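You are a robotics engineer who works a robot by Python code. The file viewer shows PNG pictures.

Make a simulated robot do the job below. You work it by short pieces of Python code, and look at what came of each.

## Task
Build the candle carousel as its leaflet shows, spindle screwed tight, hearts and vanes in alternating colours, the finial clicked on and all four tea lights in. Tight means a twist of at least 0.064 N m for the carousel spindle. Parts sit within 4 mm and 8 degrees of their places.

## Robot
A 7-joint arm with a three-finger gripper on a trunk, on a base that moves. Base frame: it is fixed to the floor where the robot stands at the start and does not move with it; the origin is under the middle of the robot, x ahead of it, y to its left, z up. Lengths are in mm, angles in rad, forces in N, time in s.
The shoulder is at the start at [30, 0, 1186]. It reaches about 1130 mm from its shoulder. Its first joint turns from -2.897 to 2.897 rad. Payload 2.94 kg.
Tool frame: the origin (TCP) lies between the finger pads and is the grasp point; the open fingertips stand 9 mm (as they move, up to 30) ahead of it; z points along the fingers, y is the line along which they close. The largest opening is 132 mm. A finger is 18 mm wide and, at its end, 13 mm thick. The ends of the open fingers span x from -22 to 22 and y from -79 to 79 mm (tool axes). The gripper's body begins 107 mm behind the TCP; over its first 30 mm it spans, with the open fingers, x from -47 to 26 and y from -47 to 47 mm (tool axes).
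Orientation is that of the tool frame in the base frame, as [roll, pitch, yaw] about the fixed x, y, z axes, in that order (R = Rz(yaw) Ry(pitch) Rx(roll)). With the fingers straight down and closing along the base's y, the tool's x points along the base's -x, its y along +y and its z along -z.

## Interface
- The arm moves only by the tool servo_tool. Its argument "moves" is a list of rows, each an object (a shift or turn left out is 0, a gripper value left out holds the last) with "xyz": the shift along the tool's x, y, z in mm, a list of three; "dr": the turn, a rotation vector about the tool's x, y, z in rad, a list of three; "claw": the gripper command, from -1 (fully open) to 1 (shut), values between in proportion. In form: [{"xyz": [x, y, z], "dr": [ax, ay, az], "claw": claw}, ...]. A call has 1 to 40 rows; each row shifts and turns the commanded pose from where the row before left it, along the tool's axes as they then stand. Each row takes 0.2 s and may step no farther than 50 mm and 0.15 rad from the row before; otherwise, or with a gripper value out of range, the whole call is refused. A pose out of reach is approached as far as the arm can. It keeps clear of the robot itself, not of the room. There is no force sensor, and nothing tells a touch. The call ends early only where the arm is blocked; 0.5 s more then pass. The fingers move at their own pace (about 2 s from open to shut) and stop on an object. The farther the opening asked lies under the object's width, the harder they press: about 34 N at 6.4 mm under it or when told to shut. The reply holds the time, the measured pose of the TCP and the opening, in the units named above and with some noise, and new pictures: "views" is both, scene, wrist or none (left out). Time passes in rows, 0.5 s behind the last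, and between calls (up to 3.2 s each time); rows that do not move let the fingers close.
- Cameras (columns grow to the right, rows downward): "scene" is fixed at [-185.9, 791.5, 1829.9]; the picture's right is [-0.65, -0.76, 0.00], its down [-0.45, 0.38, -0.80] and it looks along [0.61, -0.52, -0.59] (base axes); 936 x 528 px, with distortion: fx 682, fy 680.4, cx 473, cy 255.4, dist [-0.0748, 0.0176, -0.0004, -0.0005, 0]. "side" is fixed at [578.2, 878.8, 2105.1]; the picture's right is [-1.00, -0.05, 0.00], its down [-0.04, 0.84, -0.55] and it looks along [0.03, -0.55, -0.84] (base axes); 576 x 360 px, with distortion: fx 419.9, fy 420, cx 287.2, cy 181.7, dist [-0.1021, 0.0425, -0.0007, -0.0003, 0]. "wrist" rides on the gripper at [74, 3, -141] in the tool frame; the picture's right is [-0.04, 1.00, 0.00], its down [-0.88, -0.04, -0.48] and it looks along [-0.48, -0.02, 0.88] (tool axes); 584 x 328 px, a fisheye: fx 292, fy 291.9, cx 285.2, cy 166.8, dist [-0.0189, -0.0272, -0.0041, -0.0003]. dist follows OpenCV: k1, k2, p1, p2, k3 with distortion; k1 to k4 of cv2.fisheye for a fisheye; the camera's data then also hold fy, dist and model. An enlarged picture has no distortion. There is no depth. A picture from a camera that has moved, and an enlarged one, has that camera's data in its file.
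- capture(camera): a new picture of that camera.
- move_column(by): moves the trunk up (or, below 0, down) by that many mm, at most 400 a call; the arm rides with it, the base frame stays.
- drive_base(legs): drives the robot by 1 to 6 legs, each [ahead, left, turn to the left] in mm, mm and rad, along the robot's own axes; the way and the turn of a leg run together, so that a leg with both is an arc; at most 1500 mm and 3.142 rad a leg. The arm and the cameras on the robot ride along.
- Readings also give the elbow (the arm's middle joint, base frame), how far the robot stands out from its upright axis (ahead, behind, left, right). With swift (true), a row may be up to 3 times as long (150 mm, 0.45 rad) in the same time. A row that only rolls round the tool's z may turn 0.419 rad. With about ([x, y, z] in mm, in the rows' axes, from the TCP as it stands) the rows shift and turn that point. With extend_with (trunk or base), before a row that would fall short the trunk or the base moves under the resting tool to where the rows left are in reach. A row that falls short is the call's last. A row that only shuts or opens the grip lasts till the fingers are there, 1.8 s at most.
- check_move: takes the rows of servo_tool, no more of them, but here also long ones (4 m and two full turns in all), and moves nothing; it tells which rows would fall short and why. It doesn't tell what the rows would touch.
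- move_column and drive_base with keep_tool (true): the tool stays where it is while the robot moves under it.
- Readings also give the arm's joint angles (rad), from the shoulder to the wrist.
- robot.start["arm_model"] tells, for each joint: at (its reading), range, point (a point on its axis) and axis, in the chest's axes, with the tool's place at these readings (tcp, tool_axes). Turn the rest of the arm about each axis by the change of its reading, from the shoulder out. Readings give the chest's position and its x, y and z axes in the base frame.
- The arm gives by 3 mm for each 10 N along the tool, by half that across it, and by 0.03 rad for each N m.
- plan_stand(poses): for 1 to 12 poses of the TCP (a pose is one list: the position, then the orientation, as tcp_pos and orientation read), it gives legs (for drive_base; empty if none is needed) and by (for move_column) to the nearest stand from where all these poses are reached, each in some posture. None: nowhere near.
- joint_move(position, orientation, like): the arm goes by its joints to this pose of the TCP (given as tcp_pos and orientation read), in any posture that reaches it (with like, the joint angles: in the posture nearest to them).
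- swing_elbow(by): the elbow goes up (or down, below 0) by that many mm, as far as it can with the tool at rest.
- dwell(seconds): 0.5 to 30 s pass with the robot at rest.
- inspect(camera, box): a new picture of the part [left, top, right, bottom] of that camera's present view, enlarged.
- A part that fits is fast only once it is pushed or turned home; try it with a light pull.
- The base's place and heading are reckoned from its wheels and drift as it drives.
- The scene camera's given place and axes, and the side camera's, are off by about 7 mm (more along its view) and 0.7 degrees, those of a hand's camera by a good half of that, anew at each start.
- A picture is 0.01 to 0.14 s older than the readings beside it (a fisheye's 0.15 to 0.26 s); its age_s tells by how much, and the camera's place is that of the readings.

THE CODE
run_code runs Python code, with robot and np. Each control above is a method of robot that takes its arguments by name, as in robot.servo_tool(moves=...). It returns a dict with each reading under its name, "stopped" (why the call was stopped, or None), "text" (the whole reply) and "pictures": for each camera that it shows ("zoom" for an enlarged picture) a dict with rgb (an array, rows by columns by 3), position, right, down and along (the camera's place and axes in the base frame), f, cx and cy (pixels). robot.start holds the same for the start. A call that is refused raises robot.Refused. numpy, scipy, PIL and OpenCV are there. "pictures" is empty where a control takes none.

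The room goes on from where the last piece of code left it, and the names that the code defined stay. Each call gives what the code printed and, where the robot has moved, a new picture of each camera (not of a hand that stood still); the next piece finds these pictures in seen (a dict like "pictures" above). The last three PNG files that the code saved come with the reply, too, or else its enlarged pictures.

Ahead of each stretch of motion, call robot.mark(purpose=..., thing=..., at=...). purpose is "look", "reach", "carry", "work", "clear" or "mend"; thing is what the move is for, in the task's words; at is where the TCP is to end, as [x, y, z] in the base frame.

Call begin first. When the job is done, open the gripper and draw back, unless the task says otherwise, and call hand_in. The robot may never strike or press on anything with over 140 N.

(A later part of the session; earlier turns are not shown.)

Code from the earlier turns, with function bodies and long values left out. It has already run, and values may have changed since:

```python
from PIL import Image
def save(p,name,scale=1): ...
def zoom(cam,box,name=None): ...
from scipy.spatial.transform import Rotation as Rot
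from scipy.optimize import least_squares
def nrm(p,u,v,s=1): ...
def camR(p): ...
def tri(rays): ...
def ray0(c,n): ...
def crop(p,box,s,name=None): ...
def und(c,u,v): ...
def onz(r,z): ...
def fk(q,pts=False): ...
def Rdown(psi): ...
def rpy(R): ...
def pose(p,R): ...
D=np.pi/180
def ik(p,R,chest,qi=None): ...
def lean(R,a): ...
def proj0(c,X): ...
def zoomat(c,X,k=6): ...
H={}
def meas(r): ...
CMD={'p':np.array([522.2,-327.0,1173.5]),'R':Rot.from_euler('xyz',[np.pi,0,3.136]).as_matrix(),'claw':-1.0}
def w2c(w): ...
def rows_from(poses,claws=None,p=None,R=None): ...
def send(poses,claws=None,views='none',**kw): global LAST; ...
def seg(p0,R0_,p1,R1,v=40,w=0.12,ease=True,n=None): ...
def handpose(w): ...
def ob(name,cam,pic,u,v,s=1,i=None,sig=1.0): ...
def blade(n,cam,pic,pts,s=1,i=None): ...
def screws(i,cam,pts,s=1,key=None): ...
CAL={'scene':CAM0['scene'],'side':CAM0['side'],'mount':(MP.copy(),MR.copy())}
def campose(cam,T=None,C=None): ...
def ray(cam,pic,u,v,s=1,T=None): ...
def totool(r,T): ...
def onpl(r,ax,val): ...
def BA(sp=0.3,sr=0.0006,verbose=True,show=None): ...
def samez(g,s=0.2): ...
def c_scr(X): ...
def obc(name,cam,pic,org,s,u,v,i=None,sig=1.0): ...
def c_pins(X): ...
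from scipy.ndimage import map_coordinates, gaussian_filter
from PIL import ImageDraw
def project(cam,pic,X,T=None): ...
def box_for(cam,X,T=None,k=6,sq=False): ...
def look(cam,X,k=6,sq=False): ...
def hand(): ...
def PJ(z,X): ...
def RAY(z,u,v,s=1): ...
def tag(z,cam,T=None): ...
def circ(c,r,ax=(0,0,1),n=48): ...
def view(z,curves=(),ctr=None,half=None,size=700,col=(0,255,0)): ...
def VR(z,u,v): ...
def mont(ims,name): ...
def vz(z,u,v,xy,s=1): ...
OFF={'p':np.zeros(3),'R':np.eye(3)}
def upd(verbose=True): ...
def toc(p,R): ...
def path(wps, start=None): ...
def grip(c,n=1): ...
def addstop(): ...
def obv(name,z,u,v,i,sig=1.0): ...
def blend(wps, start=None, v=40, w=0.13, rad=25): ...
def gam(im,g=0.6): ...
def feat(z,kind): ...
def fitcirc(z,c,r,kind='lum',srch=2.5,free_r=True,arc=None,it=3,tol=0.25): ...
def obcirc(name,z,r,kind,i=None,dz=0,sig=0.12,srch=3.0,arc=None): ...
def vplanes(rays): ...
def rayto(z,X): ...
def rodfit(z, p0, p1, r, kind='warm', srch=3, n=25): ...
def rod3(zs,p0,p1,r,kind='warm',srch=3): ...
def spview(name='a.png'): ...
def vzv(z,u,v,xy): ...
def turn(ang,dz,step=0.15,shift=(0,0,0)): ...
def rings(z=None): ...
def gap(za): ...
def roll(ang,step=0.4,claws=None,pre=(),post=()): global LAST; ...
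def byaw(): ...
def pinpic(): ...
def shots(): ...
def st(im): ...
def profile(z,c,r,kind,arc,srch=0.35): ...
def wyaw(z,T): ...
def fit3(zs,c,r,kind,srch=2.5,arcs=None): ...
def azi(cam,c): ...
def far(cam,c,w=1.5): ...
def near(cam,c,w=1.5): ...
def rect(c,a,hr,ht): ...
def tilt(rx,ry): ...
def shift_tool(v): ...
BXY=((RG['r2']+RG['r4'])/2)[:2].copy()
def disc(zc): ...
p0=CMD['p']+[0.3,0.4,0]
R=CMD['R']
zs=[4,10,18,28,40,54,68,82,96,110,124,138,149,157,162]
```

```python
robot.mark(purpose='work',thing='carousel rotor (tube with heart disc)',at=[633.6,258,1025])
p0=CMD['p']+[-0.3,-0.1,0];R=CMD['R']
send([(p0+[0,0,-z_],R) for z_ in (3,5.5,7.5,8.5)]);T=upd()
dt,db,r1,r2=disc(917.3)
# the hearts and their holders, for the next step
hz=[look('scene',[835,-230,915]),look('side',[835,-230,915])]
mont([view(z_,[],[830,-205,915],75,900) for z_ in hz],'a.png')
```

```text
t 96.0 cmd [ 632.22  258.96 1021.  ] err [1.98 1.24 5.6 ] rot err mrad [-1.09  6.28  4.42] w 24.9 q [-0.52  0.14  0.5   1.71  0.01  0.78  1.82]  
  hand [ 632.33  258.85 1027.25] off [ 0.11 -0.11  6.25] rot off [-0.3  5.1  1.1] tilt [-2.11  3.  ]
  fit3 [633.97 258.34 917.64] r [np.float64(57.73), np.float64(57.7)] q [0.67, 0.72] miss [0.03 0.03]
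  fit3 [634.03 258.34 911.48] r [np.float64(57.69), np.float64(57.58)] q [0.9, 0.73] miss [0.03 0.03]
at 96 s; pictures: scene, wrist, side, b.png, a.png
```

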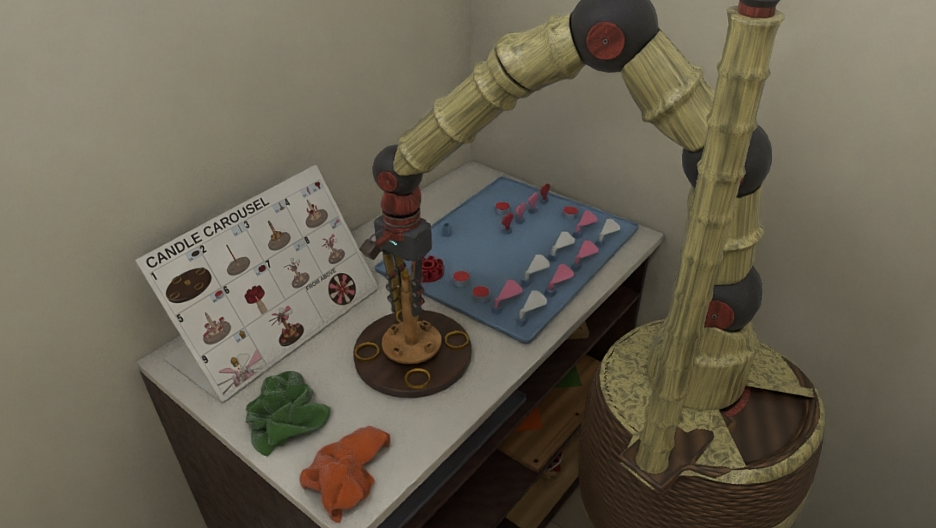

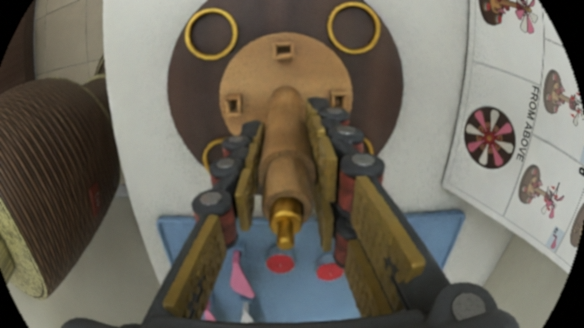

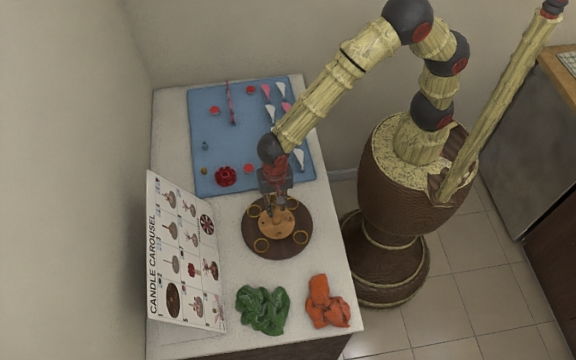

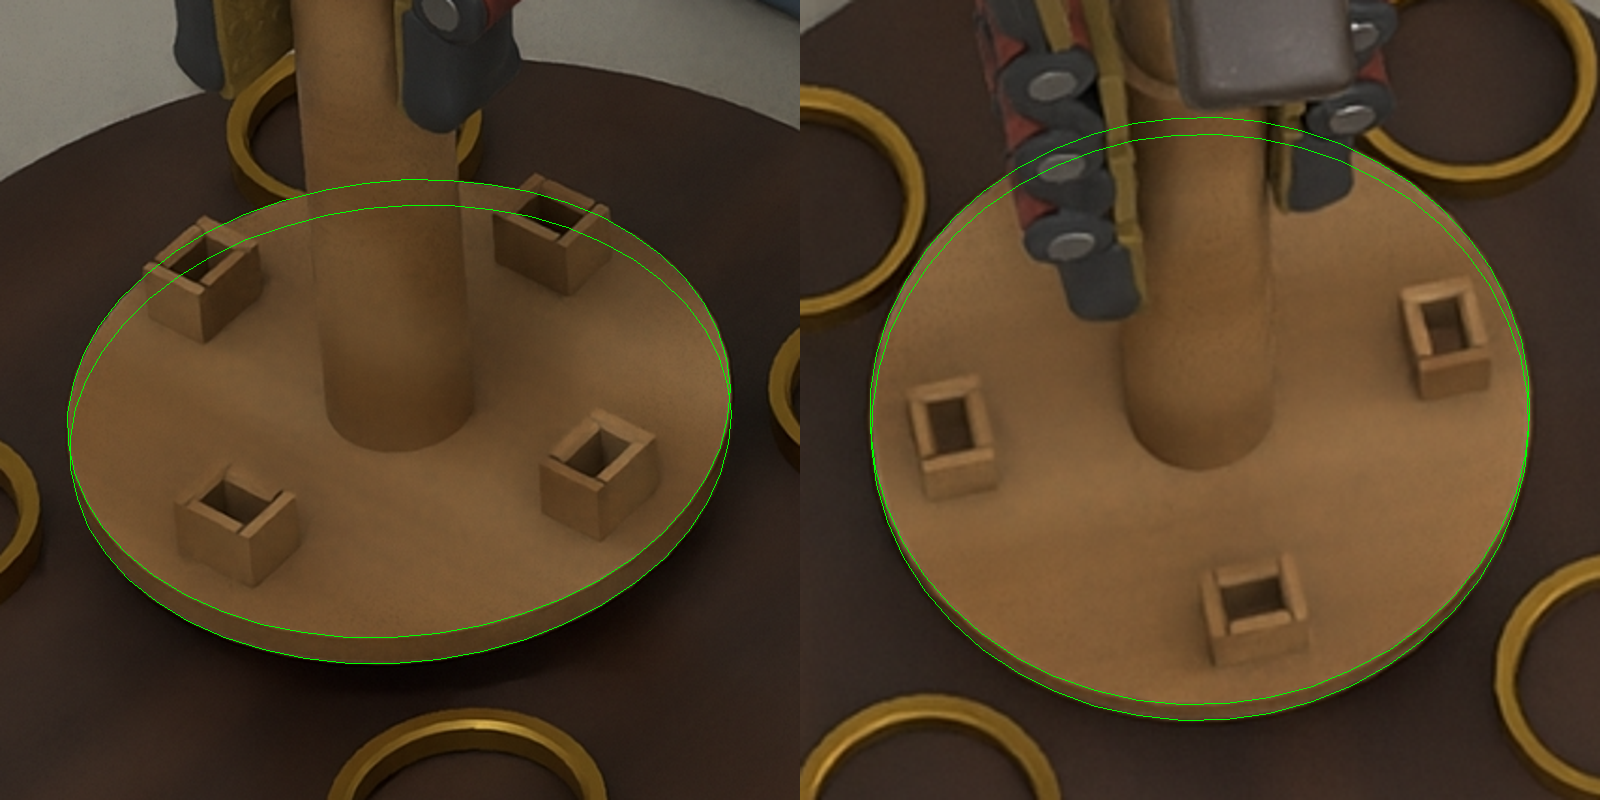

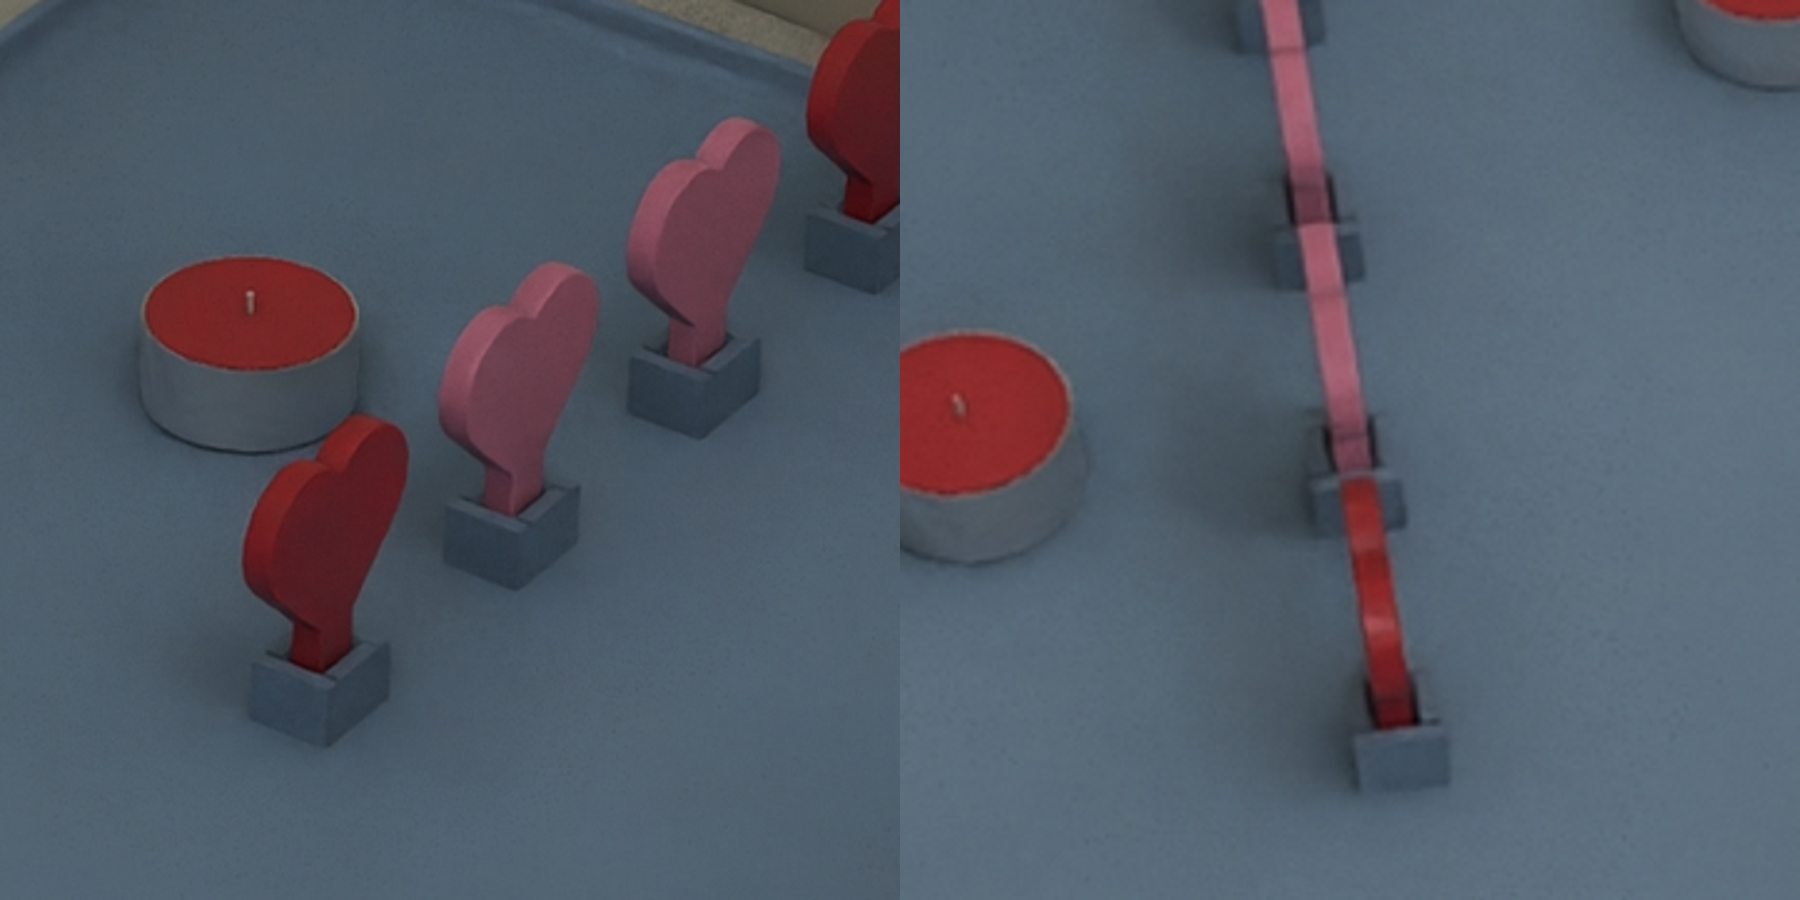

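```python
a,b=hz
cA=tri([VR(a,249,663),VR(b,455,735)]);cB=tri([VR(a,328,686),VR(b,546,730)]);cC=tri([VR(a,326,746),VR(b,550,785)]);print(cA,cB,cC)
print(onpl(VR(a,390,643),2,cB[0][2]))
TA=13*D;ux=np.array([np.cos(TA),np.sin(TA),0]);uy=np.array([-np.sin(TA),np.cos(TA),0]);uz=np.array([0,0,1.])
def rectify(z,o,u,v,ru,rv,s=12):
    U,V=np.meshgrid(np.arange(ru[0],ru[1],1/s),np.arange(rv[1],rv[0],-1/s));q=PJ(z,(o+U[...,None]*u+V[...,None]*v).reshape(-1,3))
    im=np.stack([map_coordinates(z['rgb'][...,k].astype(float),[q[:,1],q[:,0]],order=1).reshape(U.shape) for k in range(3)],-1)
    return Image.fromarray(im.clip(0,255).astype(np.uint8))
def grid(im,ru,rv,s=12,st=10):
    d=ImageDraw.Draw(im)
    for x in np.arange(np.ceil(ru[0]/st)*st,ru[1],st): d.line([((x-ru[0])*s,0),((x-ru[0])*s,im.height)],fill=(0,255,0));d.text(((x-ru[0])*s+2,2),str(int(x)),fill=(255,255,0))
    for y in np.arange(np.ceil(rv[0]/st)*st,rv[1],st): d.line([(0,(rv[1]-y)*s),(im.width,(rv[1]-y)*s)],fill=(0,255,0));d.text((2,(rv[1]-y)*s+2),str(int(y)),fill=(255,255,0))
    return im
hc=(cA[0]+cB[0])/2-uy*9;hc[2]=884.6;print(hc)
H[0]['w1']['T']=H[0]['Tf']
mont([grid(gam(rectify(z_,hc-3*ux,-uy,uz,(-30,30),(-5,65))),(-30,30),(-5,65)) for z_ in (a,H[0]['w1'])],'a.png')
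```

```text
(array([ 826.52, -158.04,  896.54]), [1.4926258751606911, 1.4926258751607013]) (array([ 811.44, -160.65,  897.43]), [0.2382081534352995, 0.2382081534353551]) (array([ 811.92, -160.52,  884.7 ]), [0.398247755044333, 0.39824775504443405])
[ 813.89 -176.65  897.43]
[ 821.   -168.11  884.6 ]
at 96 s; pictures: a.png
```

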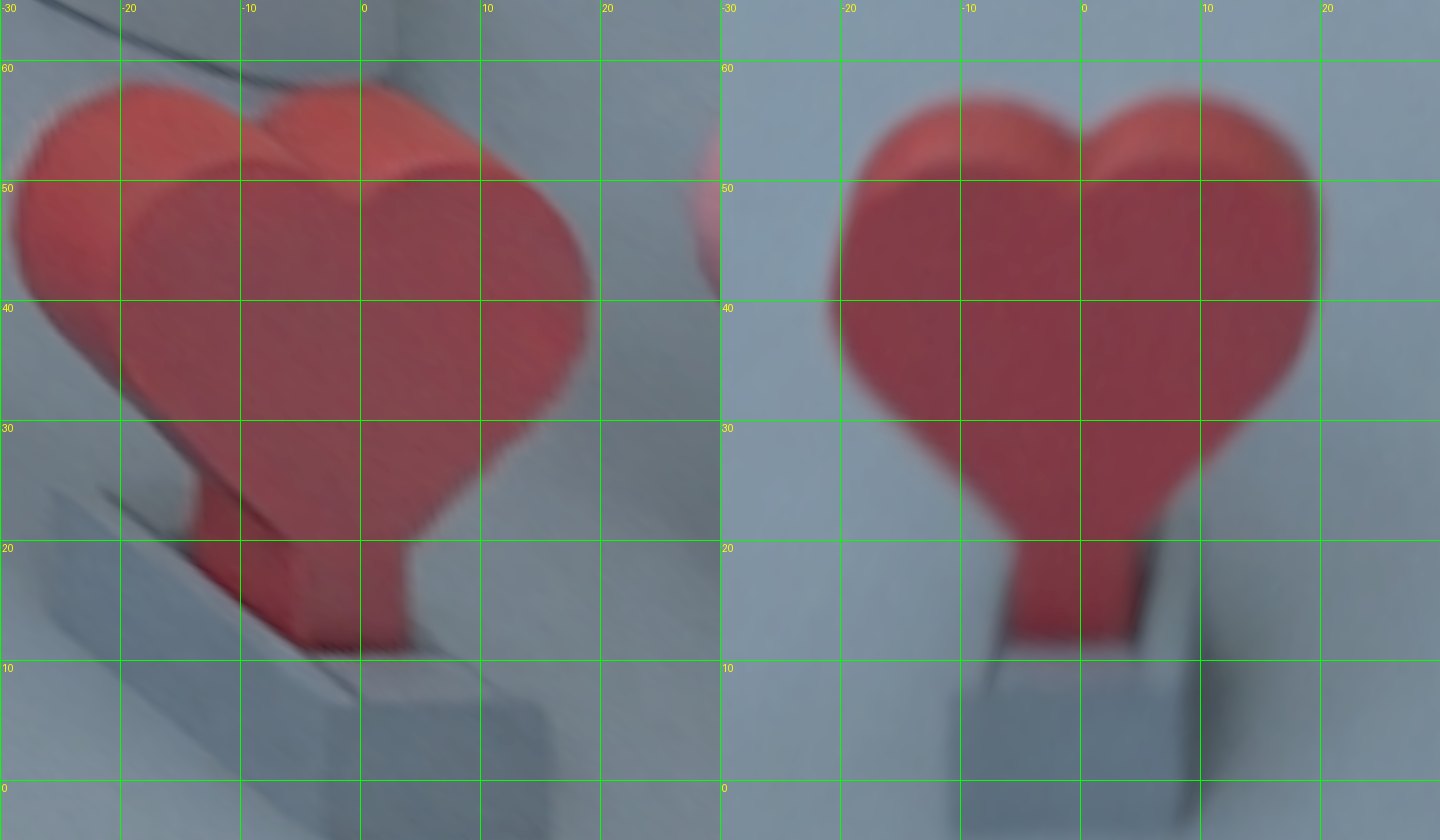

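```python
class Mod:
    def __init__(s): s.E=[];s.S=[]
    def prism(s,poly,o,u,v,w0,w1,edges=True,solid=True,caps=(1,1),inward=False):
        poly=np.array(poly,float);u=np.array(u,float);v=np.array(v,float);o=np.array(o,float);w=np.cross(u,v)
        if np.sum(poly[:,0]*np.roll(poly[:,1],-1)-poly[:,1]*np.roll(poly[:,0],-1))<0: poly=poly[::-1]
        P=o+poly[:,:1]*u+poly[:,1:]*v;n=len(P);d=np.roll(P,-1,0)-P;N=np.cross(d,w);N/=np.linalg.norm(N,axis=1)[:,None]
        if inward: N=-N
        if edges:
            for k in range(n):
                j=(k+1)%n
                if caps[1]: s.E.append((P[k]+w*w1,P[j]+w*w1,N[k],w))
                if caps[0]: s.E.append((P[k]+w*w0,P[j]+w*w0,N[k],-w))
                if not inward: s.E.append((P[j]+w*w0,P[j]+w*w1,N[k],N[j]))
        if solid and not inward: s.S.append((np.vstack([N,w,-w]),np.r_[(N*P).sum(1),w@o+w1,-(w@o+w0)]))
        return s
    def box(s,x,y,z,R=np.eye(3),o=(0,0,0),**k): return s.prism([(x[0],y[0]),(x[1],y[0]),(x[1],y[1]),(x[0],y[1])],o,R[:,0],R[:,1],z[0],z[1],**k)
    def cyl(s,r,z,o=(0,0,0),n=32,**k): a=np.arange(n)*2*np.pi/n;return s.prism(np.c_[r*np.cos(a),r*np.sin(a)],o,[1,0,0],[0,1,0],z[0],z[1],**k)
    def done(s,step=1.2):
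        P=[];Dd=[];A=[];B=[]
        for p0,p1,a,b in s.E:
            L=np.linalg.norm(p1-p0);n=max(1,int(round((L-1)/step)));m=min(0.7/L,0.5)
            for t in (np.linspace(m,1-m,n) if n>1 else [0.5]): P.append(p0+(p1-p0)*t);Dd.append((p1-p0)/L);A.append(a);B.append(b)
        s.P,s.D,s.A,s.B=[np.array(x).reshape(-1,3) for x in (P,Dd,A,B)];return s
def Rz(a): return Rot.from_rotvec([0,0,a]).as_matrix()
def tipz(w): return -109.7+np.sqrt(max(58.0**2-(w/2+13.9-34.1)**2,0))+81.2-0.2
def handmod(w,g=0.0):
    m=Mod();tz=tipz(w);h=w/2
    for sg,xs in [(1,(4,22)),(1,(-22,-4)),(-1,(-9,9))]:
        y=lambda a,b:sorted([sg*a,sg*b])
        m.box((xs[0]-g,xs[1]+g),y(h-0.0,h+13.5+g),(tz-22,tz+g));m.box((xs[0]-1.2-g,xs[1]+1.2+g),y(h+0.0,h+23+g),(tz-91,tz-20))
        m.prism([(sg*(h+4),tz-81),(sg*(h+23+g),tz-81),(sg*(43+g),-110),(sg*24,-110)],[0,0,0],[0,1,0],[0,0,1],xs[0]-g,xs[1]+g)
    m.box((-26-g,26+g),(-47-g,47+g),(-172,-105+g));m.box((-47-g,-26),(-18-g,18+g),(-160,-114+g));m.cyl(36+g,(-300,-170),n=10)
    Rc=CAL['mount'][1];m.box((-15-g,15+g),(-15-g,15+g),(-30-g,-1.5),R=Rc,o=CAL['mount'][0]);m.box((30,70),(-7,7),(-172,-155))
    return m
def surf(m,step=3):
    return np.vstack([p0+(p1-p0)*np.linspace(0,1,max(2,int(np.linalg.norm(p1-p0)/step)))[:,None] for p0,p1,_,_ in m.E])
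def sdist(P,m,pose):
    Q=(P-pose[0])@pose[1];return np.min([(Q@N.T-d).max(1) for N,d in m.S],axis=0)
def clear(m1,T1,m2,T2): return min(sdist(surf(m1)@T1[1].T+T1[0],m2,T2).min(),sdist(surf(m2)@T2[1].T+T2[0],m1,T1).min())
# heart: x across its thickness, y along its width, z up from the stem's foot
aa=np.linspace(-48*D,137*D,12);lobe=np.c_[8.4+11.5*np.cos(aa),40.3+11.5*np.sin(aa)]
half=np.vstack([[5,0],[5,20.5],lobe[:-1]]);outl=np.vstack([half,[[0,48.2]],(half*[-1,1])[::-1]])
HEART=Mod().prism(outl,[0,0,0],[0,1,0],[0,0,1],-3,3,solid=False).box((-3,3),(-5,5),(0,21),edges=False)
for sg in (1,-1): HEART.prism(np.vstack([[[0,20.5],[5,20.5]],lobe[:-1],[[0,48.2]]])*[sg,1],[0,0,0],[0,1,0],[0,0,1],-3,3,edges=False)
HEART.done()
HHOLD=Mod().box((-7.5,7.5),(-9.5,9.5),(0,12.5)).done()
ROTOR=Mod().cyl(57.7,(0,6),n=64).cyl(13,(6,135),caps=(0,1)).cyl(10,(135,160),caps=(0,1))
for k in range(4): ROTOR.box((44-6.4,44+6.4),(-8.4,8.4),(6,18),R=Rz(k*np.pi/2))
ROTOR.done()
SPIN=Mod().cyl(6,(160,170),n=16,caps=(0,1)).cyl(3,(170,180),n=16,caps=(0,1)).done()
ROT=[np.r_[BXY,911.4],Rz(15*D)]
def heartgrip(c,psi,th):
    R=lean(Rdown(psi),-th);return c+[0,0,40]-R@[0,0,20],R
print([round(tipz(w),1) for w in (0,6,8,12,40,80,132)])
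for th in (20,25,30):
  for az,psi in [(195,105),(105,195),(285,195),(15,105)]:
    c=ROT[0]+[44*np.cos(az*D),44*np.sin(az*D),6];Tg=heartgrip(c,psi*D,th*D)
    cl=[round(min(clear(handmod(w),Tg,ROTOR,ROT),clear(handmod(w),Tg,SPIN,ROT)),1) for w in (6,14,20)]
    print(th,az,cl,*[ik(Tg[0],Tg[1],np.array([150,0,1185.+dz]),np.array([-0.5,0.15,0.5,1.7,0,0.8,1.0]))[0] for dz in (0,-150)])
```

```text
[np.float64(25.7), np.float64(26.7), np.float64(27.0), np.float64(27.5), np.float64(29.3), np.float64(25.8), np.float64(6.9)]
20 195 [np.float64(3.4), np.float64(0.9), np.float64(-2.0)] [-0.72  0.17  0.66  1.65 -0.41  0.87  2.33] [-0.72  0.05  0.46  1.68 -0.34  1.13  2.2 ]
20 105 [np.float64(5.0), np.float64(1.0), np.float64(-2.0)] [-0.66  0.01  0.72  1.82 -0.47  0.29  0.83] [-0.66 -0.11  0.48  1.87 -0.24  0.59  0.58]
20 285 [np.float64(3.4), np.float64(0.9), np.float64(-2.0)] [-0.47  0.01  0.65  1.95 -0.34  0.21  0.53] [-0.47 -0.17  0.48  1.94 -0.13  0.55  0.3 ]
20 15 [np.float64(5.0), np.float64(1.0), np.float64(-2.0)] [-0.65  0.36  0.56  1.46 -0.4   0.94  2.23] [-0.65  0.25  0.4   1.47 -0.35  1.19  2.12]
25 195 [np.float64(5.0), np.float64(1.0), np.float64(-2.0)] [-0.76  0.2   0.66  1.62 -0.48  0.94  2.41] [-0.76  0.08  0.47  1.65 -0.41  1.19  2.27]
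25 105 [np.float64(5.0), np.float64(1.0), np.float64(-2.0)] [-0.68 -0.18  0.98  1.72 -0.68  0.27  1.05] [-0.68 -0.16  0.52  1.92 -0.37  0.5   0.71]
25 285 [np.float64(5.0), np.float64(1.0), np.float64(-2.0)] [-0.48 -0.18  0.92  1.85 -0.58  0.16  0.77] [-0.48 -0.21  0.5   2.   -0.21  0.44  0.39]
25 15 [np.float64(5.0), np.float64(1.0), np.float64(-2.0)] [-0.69  0.39  0.56  1.43 -0.47  1.    2.3 ] [-0.69  0.27  0.41  1.44 -0.42  1.24  2.18]
30 195 [np.float64(5.0), np.float64(1.0), np.float64(-2.0)] [-0.79  0.24  0.67  1.58 -0.53  1.01  2.47] [-0.79  0.11  0.48  1.62 -0.47  1.25  2.33]
30 105 [np.float64(5.0), np.float64(1.0), np.float64(-2.0)] [-0.71 -0.39  1.27  1.59 -0.85  0.29  1.22] [-0.71 -0.24  0.6   1.93 -0.54  0.42  0.89]
30 285 [np.float64(5.0), np.float64(1.0), np.float64(-2.0)] [-0.49 -0.44  1.25  1.7  -0.72  0.17  0.92] [-0.49 -0.26  0.53  2.05 -0.35  0.33  0.54]
30 15 [np.float64(5.0), np.float64(1.0), np.float64(-2.0)] [-0.72  0.43  0.56  1.4  -0.53  1.07  2.36] [-0.72  0.3   0.42  1.42 -0.48  1.29  2.23]
at 96 s; pictures: none, as the robot has not moved
```

```python
def occluded(P,cam,solids):
    d=cam-P;L=np.linalg.norm(d,axis=1);d=d/L[:,None];occ=np.zeros(len(P),bool)
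    for N,dd in solids:
        a=d@N.T;b=(dd-0.12)-P@N.T
        with np.errstate(divide='ignore',invalid='ignore'): t=b/a
        t0=np.where(a<-1e-9,t,-1e9).max(1);t1=np.where(a>1e-9,t,1e9).min(1);par=((np.abs(a)<=1e-9)&(b<0)).any(1)
        occ|=(~par)&(t1>np.maximum(t0,0.0))&(t0<L)
    return occ
def wsol(m,T): return [(N@T[1].T,d+N@T[1].T@T[0]) for N,d in m.S]
def visible(m,T,cam,solids,crease=True):
    P=m.P@T[1].T+T[0];v=(cam-P);v/=np.linalg.norm(v,axis=1)[:,None];vl=v@T[1]
    fa=(m.A*vl).sum(1);fb=(m.B*vl).sum(1);sil=(fa>0)!=(fb>0);cr=(fa>0.12)&(fb>0.12)&((m.A*m.B).sum(1)<0.8)
    k=np.where(sil|(cr&crease))[0]
    if len(k): k=k[~occluded(P[k],cam,solids)]
    return k,sil[k]
def chans(z):
    if 'ch' not in z:
        a=(z['rgb']/255.)**0.7*255;z['ch']=[gaussian_filter(a[...,k],0.7) for k in range(3)]
    return z['ch']
def fit(views,build,x0,sig,sched=(2.5,1.5,1.0,0.7),crease=True,quiet=False,wts=None):
    # build(x) -> (list of (model, pose, use_edges), hand pose or None)
    x=np.array(x0,float);x00=x.copy();sig=np.array(sig,float)
    for srch in sched:
        objs,Th=build(x);data=[];info=[]
        for vi,z in enumerate(views):
            Tz=Th if (z['cam']=='wrist' and Th is not None) else z['T'];c,R=campose(z['cam'],Tz);ch=chans(z)
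            sol=[s for m,T,u in objs for s in wsol(m,T) if not (z['cam']=='wrist' and np.all(s[0]@c<s[1]+3))]
            for oi,(m,T,u) in enumerate(objs):
                if not u: continue
                k,sil=visible(m,T,c,sol,crease)
                if len(k)==0: continue
                P=m.P[k]@T[1].T+T[0];dep=(P-c)@R[:,2];fr=dep>10;k,sil,P,dep=k[fr],sil[fr],P[fr],dep[fr]
                q=project(z['cam'],z,P,Tz);t=project(z['cam'],z,P+0.1*m.D[k]@T[1].T,Tz)-q;tl=np.linalg.norm(t,axis=1);pm=z['f']/dep
                n=np.c_[-t[:,1],t[:,0]]/(tl[:,None]+1e-12);Hh,W=ch[0].shape
                ok=(tl>0.025*pm)&(q[:,0]>8)&(q[:,0]<W-8)&(q[:,1]>8)&(q[:,1]<Hh-8)
                if ok.sum()==0: continue
                k,q,n,pm,sil=k[ok],q[ok],n[ok],pm[ok],sil[ok]
                sr=np.maximum(srch*pm,2.0);ts=np.linspace(-1,1,41);Q=q[:,None,:]+n[:,None,:]*(sr[:,None]*ts)[...,None];tg=np.c_[n[:,1],-n[:,0]]
                G=0
                for g in ch:
                    v=sum(map_coordinates(g,[(Q[...,1]+o*tg[:,None,1]).ravel(),(Q[...,0]+o*tg[:,None,0]).ravel()],order=1,mode='nearest') for o in (-1.2,0,1.2)).reshape(len(k),-1)/3
                    G=G+(np.gradient(v,axis=1)/(sr[:,None]*0.05))**2
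                G=np.sqrt(G);pk=np.zeros_like(G,bool);pk[:,1:-1]=(G[:,1:-1]>=G[:,:-2])&(G[:,1:-1]>=G[:,2:])
                Sx=np.where(pk,G*np.exp(-ts**2/1.2),0);j=np.clip(Sx.argmax(1),1,39);ii=np.arange(len(k));y0,y1,y2=G[ii,j-1],G[ii,j],G[ii,j+1]
                off=np.clip(0.5*(y0-y2)/np.minimum(y0-2*y1+y2,-1e-9),-1,1);e=(ts[j]+off*0.05)*sr
                good=Sx.max(1)>0;w=np.clip(y1/6.,0,1)*np.where(sil,1,0.6)*good*(1 if wts is None else wts[vi])
                sp=np.maximum(0.2*pm,0.7)*max(1,srch/1.0)
                data.append((vi,oi,k,q+n*e[:,None],n,w,sp,pm))
        def f(x):
            objs,Th=build(x);res=[]
            for vi,oi,k,e,n,w,sp,pm in data:
                z=views[vi];m,T,_=objs[oi];Tz=Th if (z['cam']=='wrist' and Th is not None) else z['T']
                r=((project(z['cam'],z,m.P[k]@T[1].T+T[0],Tz)-e)*n).sum(1)/sp
                res.append(0.5*w*np.sign(r)*np.sqrt(np.log1p(r*r)))
            return np.r_[np.concatenate(res) if res else [],(x-x00)/sig]
        s=least_squares(f,x,x_scale=sig,max_nfev=25);x=s.x
    sd=np.sqrt(np.diag(np.linalg.inv(s.jac.T@s.jac)));objs,Th=build(x)
    if not quiet:
        out=[]
        for vi,oi,k,e,n,w,sp,pm in data:
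            z=views[vi];m,T,_=objs[oi];Tz=Th if (z['cam']=='wrist' and Th is not None) else z['T']
            r=((project(z['cam'],z,m.P[k]@T[1].T+T[0],Tz)-e)*n).sum(1)/sp;out.append('%s/%d:%d/%d'%(z['cam'][:2],oi,((np.abs(r)<1.3)&(w>0.15)).sum(),len(k)))
        print('  fit',x,'sd',sd,' '.join(out))
    for z in views:
        if z['cam']=='wrist' and Th is not None: z['T']=Th
    return x
def draw(z,objs,ctr,half,size=600,g=0.65):
    c,R=campose(z['cam'],z['T']);im=gam(view(z,[],ctr,half,size),g);box,s=z['vw'];d=ImageDraw.Draw(im)
    sol=[s_ for m,T,u in objs for s_ in wsol(m,T) if not (z['cam']=='wrist' and np.all(s_[0]@c<s_[1]+3))]
    for m,T,u in objs:
        if not u: continue
        k,sil=visible(m,T,c,sol)
        if len(k)==0: continue
        q=(PJ(z,m.P[k]@T[1].T+T[0])-box[:2]+.5)*s-.5
        for a in q: d.ellipse([a[0]-1,a[1]-1,a[0]+1,a[1]+1],fill=(0,255,0))
    return im
def dpose(T,x): return T[0]+x[:3],Rot.from_rotvec(np.array(x[3:6])/1000).as_matrix()@T[1]
MZ=884.6
HP={};ims=[]
for k in range(4):
    c=np.array([821,-168.1,MZ])-uy*58*k;T0_=(c,Rz(TA))
    vs=[look('scene',c+[0,0,25]),look('side',c+[0,0,25]),dict(H[0]['w1'])]
    def build(x): return [(HEART,dpose((c+x[6]*ux+x[7]*uy,Rz(TA)),x),1),(HHOLD,(c+x[6]*ux+x[7]*uy,Rz(TA)),1)],None
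    x=fit(vs,build,np.zeros(8),[.7,.7,.5,25,25,25,3,3],wts=[1,1,0.3]);ob_=build(x)[0];HP[k]=ob_[0][1];print(k,HP[k][0],HP[k][0]+HP[k][1]@[0,0,40])
    ims.append([draw(z_,ob_,c+[0,0,26],36,420) for z_ in vs[:2]])
mont([i[0] for i in ims],'a.png');mont([i[1] for i in ims],'b.png')
```

```text
fit [-0.04  0.05 -0.6  -1.89  3.48  5.4   0.05  0.31] sd [0.32 0.39 0.19 9.75 7.32 6.45 0.11 0.16] sc/0:108/128 sc/1:73/99 si/0:59/74 si/1:74/82 wr/0:85/118 wr/1:49/77
0 [ 820.94 -167.74  884.  ] [ 821.08 -167.66  924.  ]
  fit [ 0.08 -0.06 -0.66 -1.48  0.74  2.94  0.42  0.43] sd [0.31 0.39 0.18 9.69 6.65 6.12 0.11 0.18] sc/0:110/142 sc/1:74/99 si/0:75/80 si/1:71/82 wr/0:92/115 wr/1:56/76
1 [ 834.44 -224.15  883.94] [ 834.47 -224.09  923.94]
  fit [ 0.12 -0.19 -0.63 -5.43 -1.12  0.89  0.82  0.47] sd [0.31 0.39 0.2  9.79 6.78 6.37 0.11 0.2 ] sc/0:115/139 sc/1:83/100 si/0:75/80 si/1:66/82 wr/0:86/118 wr/1:64/76
2 [ 847.91 -280.68  883.97] [ 847.87 -280.46  923.97]
  fit [-0.12  0.22 -0.46 -2.37  0.    4.63  1.12  0.44] sd [ 0.32  0.4   0.19 10.04  7.25  6.18  0.12  0.19] sc/0:123/139 sc/1:84/100 si/0:64/66 si/1:58/82 wr/0:72/125 wr/1:73/98
3 [ 861.01 -336.74  884.14] [ 861.01 -336.65  924.14]
at 96 s; pictures: a.png, b.png
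```

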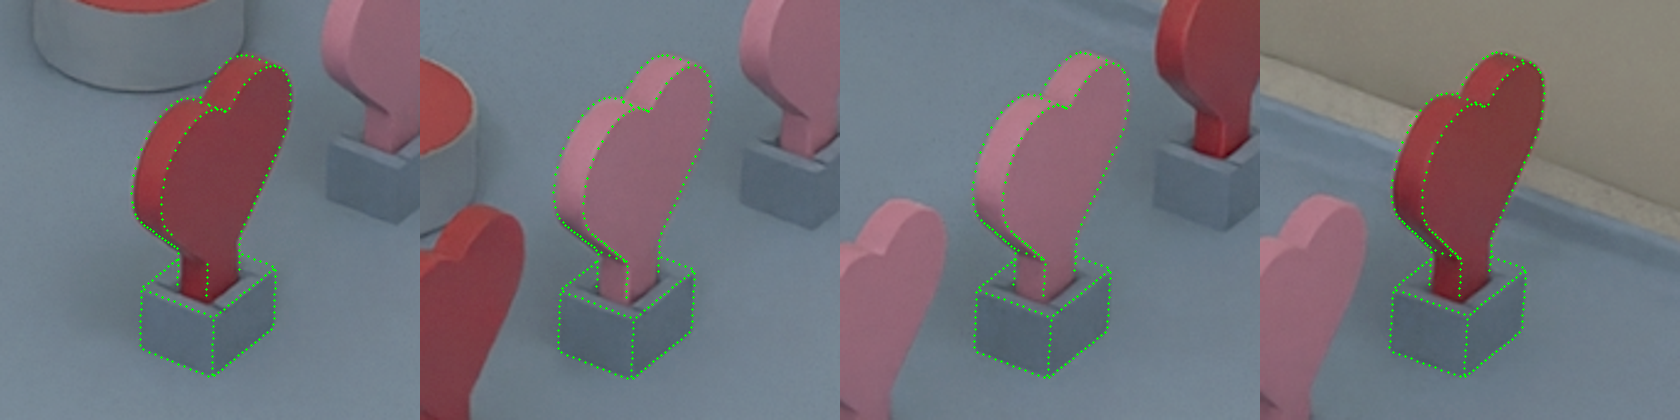

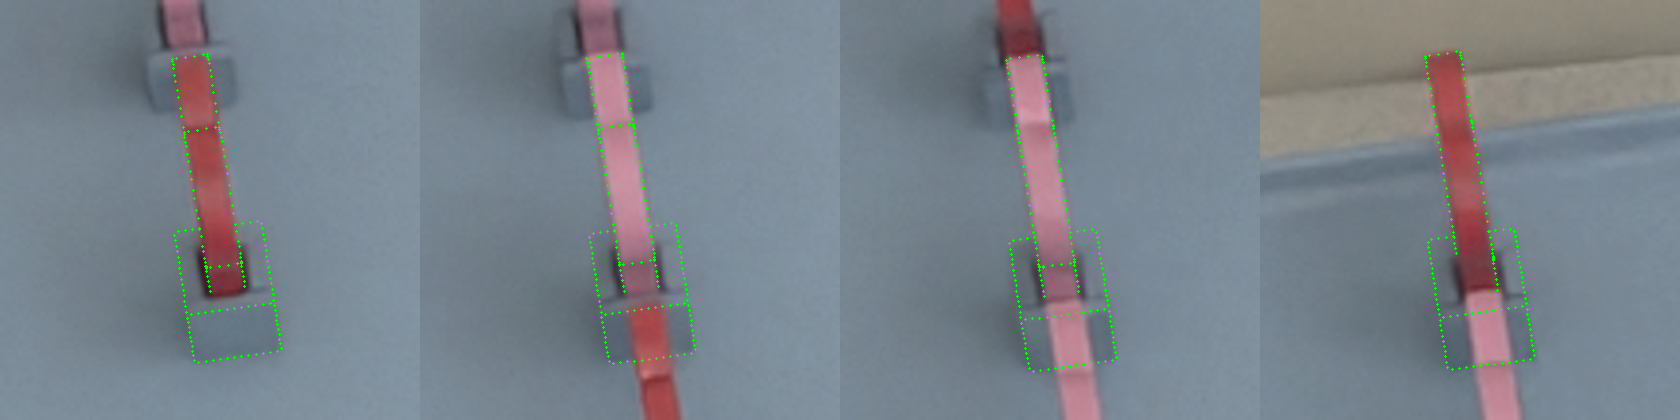

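```python
TA=13.3*D;ux=np.array([np.cos(TA),np.sin(TA),0]);uy=np.array([-np.sin(TA),np.cos(TA),0])
TH=22*D
robot.mark(purpose='clear',thing='carousel rotor (tube with heart disc)',at=[633,258,1130])
p0=CMD['p'].copy();R0c=CMD['R'].copy()
send([(p0+[0,0,3],R0c),(p0+[0,0,3],R0c)],[None,w2c(40)])
Gp,GR=heartgrip(HP[0][0],103.3*D,TH);O=np.array([1.0,0.5,1.2])
pre=Gp-O+[0,0,38]
robot.mark(purpose='reach',thing='red heart',at=list(Gp))
ps=blend([(p0+[0,0,112],R0c,22),(pre+[0,0,130],GR)],v=38)
n=len(ps);send(ps,[None]*7+[w2c(24)]*(n-7))
r=robot.move_column(by=-130);LAST=r;print(r['text'])
CMD['p']=CMD['p']+[0,0,-130];T=upd()
```

```text
t 97.1 cmd [ 632.22  258.96 1024.  ] err [2.18 2.54 2.6 ] rot err mrad [-3.02  5.76  4.41] w 39.9 q [-0.52  0.16  0.47  1.74  0.    0.77  1.82]  
t 100.8 cmd [ 818.22 -160.95 1109.34] err [5.48 1.55 1.26] rot err mrad [6.12 8.71 0.26] w 24.1 q [ 0.1   0.33  0.36  1.44 -0.45  0.94  1.49]  
time_s: 103.7
tcp_pos: [821.0, -159.2, 981.3]
orientation: [-3.138, 0.381, 1.806]
gripper_width: 24.1
joint angles: [0.096, 0.323, 0.37, 1.436, -0.452, 0.929, 1.494]
elbow: [422.2, -25.7, 1418.9]
trunk travel left (down, up): [-120.0, 420.0]
robot x, y, heading: [147.6, -2.2, -0.005]
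stands out: [715.0, 274.0, 275.0, 270.0]
chest position: [153.5, 0.0, 1059.4]
chest axes: [[1.0, -0.0055, -0.005], [0.0055, 1.0, -0.0004], [0.005, 0.0003, 1.0]]
  hand [ 820.72 -160.05  980.83] off [2.5  0.9  1.49] rot off [4.26 3.02 3.05] tilt [  84.48 -360.34]
at 104 s; pictures: scene, wrist, side
```

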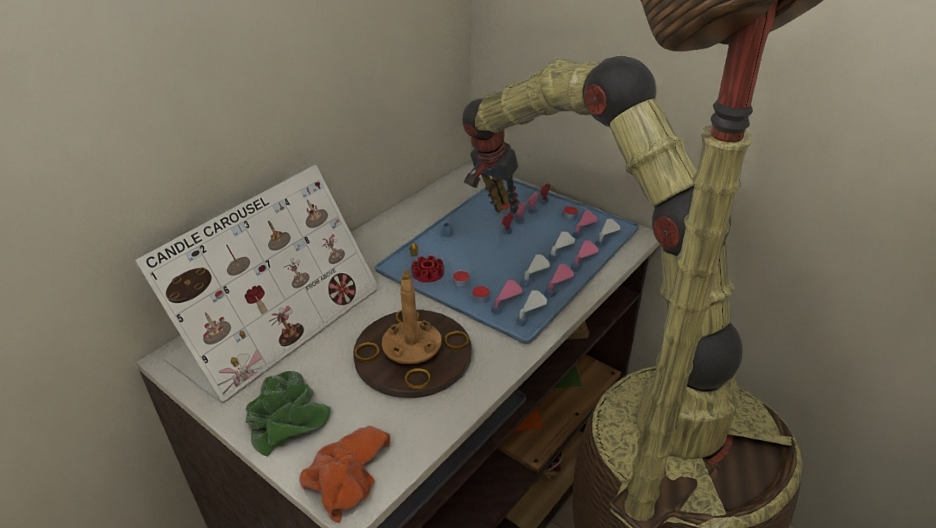

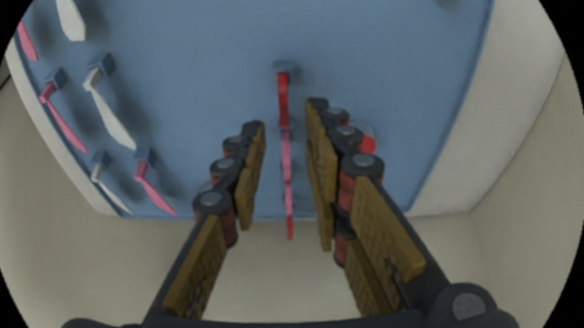

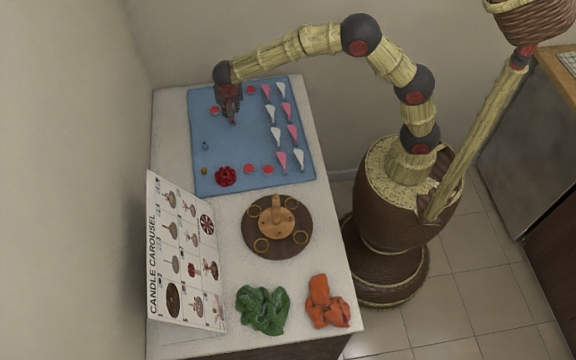

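```python
def prior_hand():
    # blend of the two noisy readings of the hand's pose
    T=hand();p,R=meas(LAST);rv=Rot.from_matrix(R@T[1].T).as_rotvec()
    return (T[0]+p)/2,Rot.from_rotvec(rv/2).as_matrix()@T[1]
def width(): return LAST['gripper_width']
def locate(views,static,sched=(3,2,1.2,0.8),sig=(1.2,1.2,1.0,4,4,4)):
    T0_=prior_hand();hm=handmod(width(),1.0)
    def build(x): T=dpose(T0_,x);return static+[(hm,T,0)],T
    x=fit(views,build,np.zeros(6),sig,sched);objs,T=build(x)
    OFF['p']=T[0]-CMD['p'];OFF['R']=T[1]@CMD['R'].T
    print('  hand',T[0],'off',OFF['p'],1000*Rot.from_matrix(OFF['R']).as_rotvec());return T,objs
HH={k:(np.r_[HP[k][0][:2],MZ],Rz(TA)) for k in HP}
for k in HP: HP[k]=(HP[k][0],Rz(TA))
hleft=[0,1,2,3]
def heartscene(): return [(HEART,HP[k],1) for k in hleft]+[(HHOLD,HH[k],1) for k in HH]
zc=look('wrist',HP[0][0]+[0,0,35],4)
T,objs=locate([zc],heartscene())
z1=look('scene',HP[0][0]+[0,0,60])
hm=handmod(width()).done()
mont([draw(zc,objs,HP[0][0]+[0,0,35],50,700),draw(z1,[(hm,T,1)],HP[0][0]+[0,0,70],55,700)],'a.png')
```

```text
fit [-0.92  0.28 -0.45  3.12  2.06  2.55] sd [0.14 0.29 0.53 2.43 1.88 1.11] wr/0:56/66 wr/1:44/56 wr/4:68/80 wr/5:65/75 wr/6:15/16
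  hand [ 819.94 -159.35  980.61] off [1.72 1.6  1.27] [6.31 5.53 4.95]
at 104 s; pictures: a.png
```

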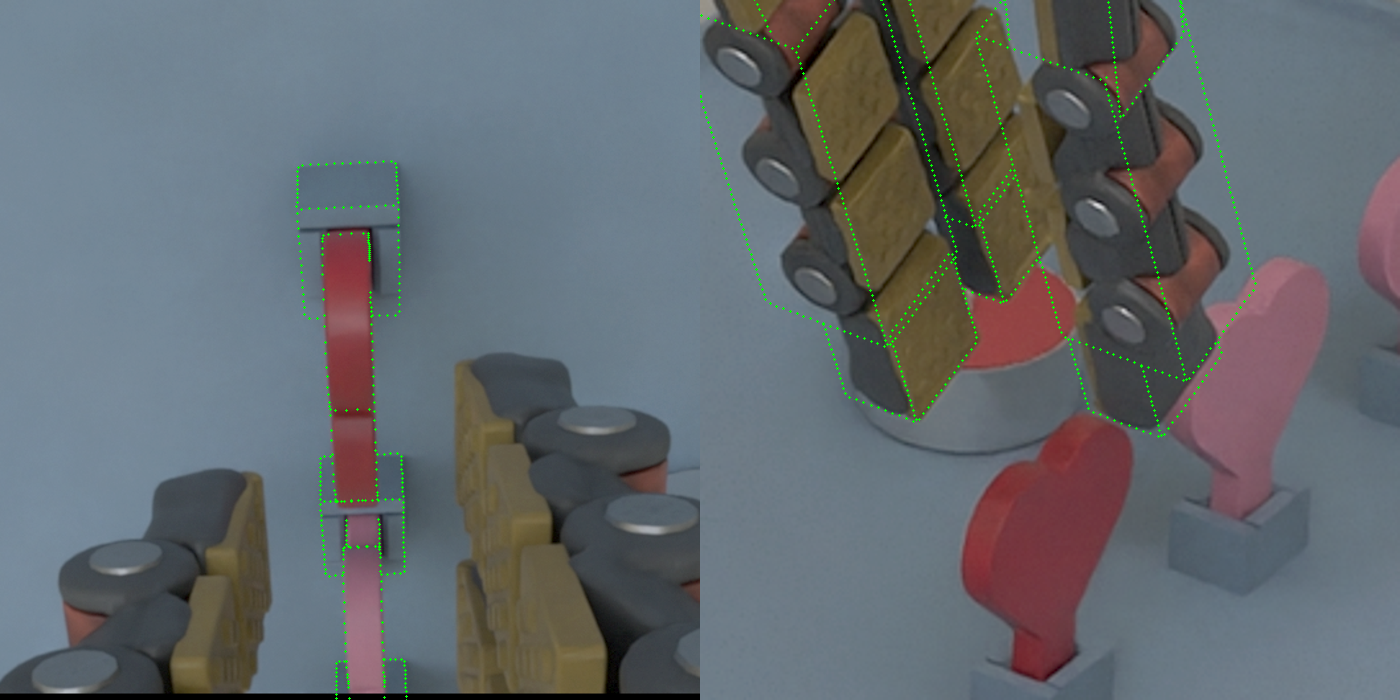

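```python
def fitrotor(extra=[],name='b.png',show=True):
    global ROT
    c=ROT[0]+[0,0,12];vs=[look('scene',c),look('side',c)];R_=ROT
    def build(x): return [(ROTOR,(R_[0]+x[:3],Rz(x[3]/1000)@R_[1]),1)]+extra,None
    x=fit(vs,build,np.zeros(4),[1,1,.5,30]);objs=build(x)[0];ROT=list(objs[0][1]);print('  rotor',ROT[0],round(np.degrees(np.arctan2(ROT[1][1,0],ROT[1][0,0])),2))
    if show: mont([draw(z_,objs,c,62,800) for z_ in vs],name)
fitrotor()
p1,R1=toc(Gp,GR);p0=CMD['p'].copy()
ps=[(np.r_[p1[:2],p0[2]+(p1[2]-p0[2])*t],R1) for t in (0.2,0.5,0.8,1.0)]
send(ps+[ps[-1]],[None,w2c(16),None,None,1.0]);T=upd(False)
zc=look('wrist',HP[0][0]+[0,0,25],5);z1=look('scene',HP[0][0]+[0,0,30])
mont([gam(view(z_,[],HP[0][0]+[0,0,25],35,700)) for z_ in (zc,z1)],'a.png')
```

```text
fit [0.41 0.38 0.1  4.71] sd [0.04 0.04 0.07 1.06] sc/0:856/899 si/0:808/898
  rotor [634.12 258.27 911.5 ] 15.27
t 105.7 cmd [ 817.5  -162.05  941.27] err [4.   1.05 1.03] rot err mrad [2.26 5.15 7.79] w 6.0 q [ 0.1   0.35  0.41  1.45 -0.49  0.86  1.54]
at 106 s; pictures: scene, wrist, side, b.png, a.png
```

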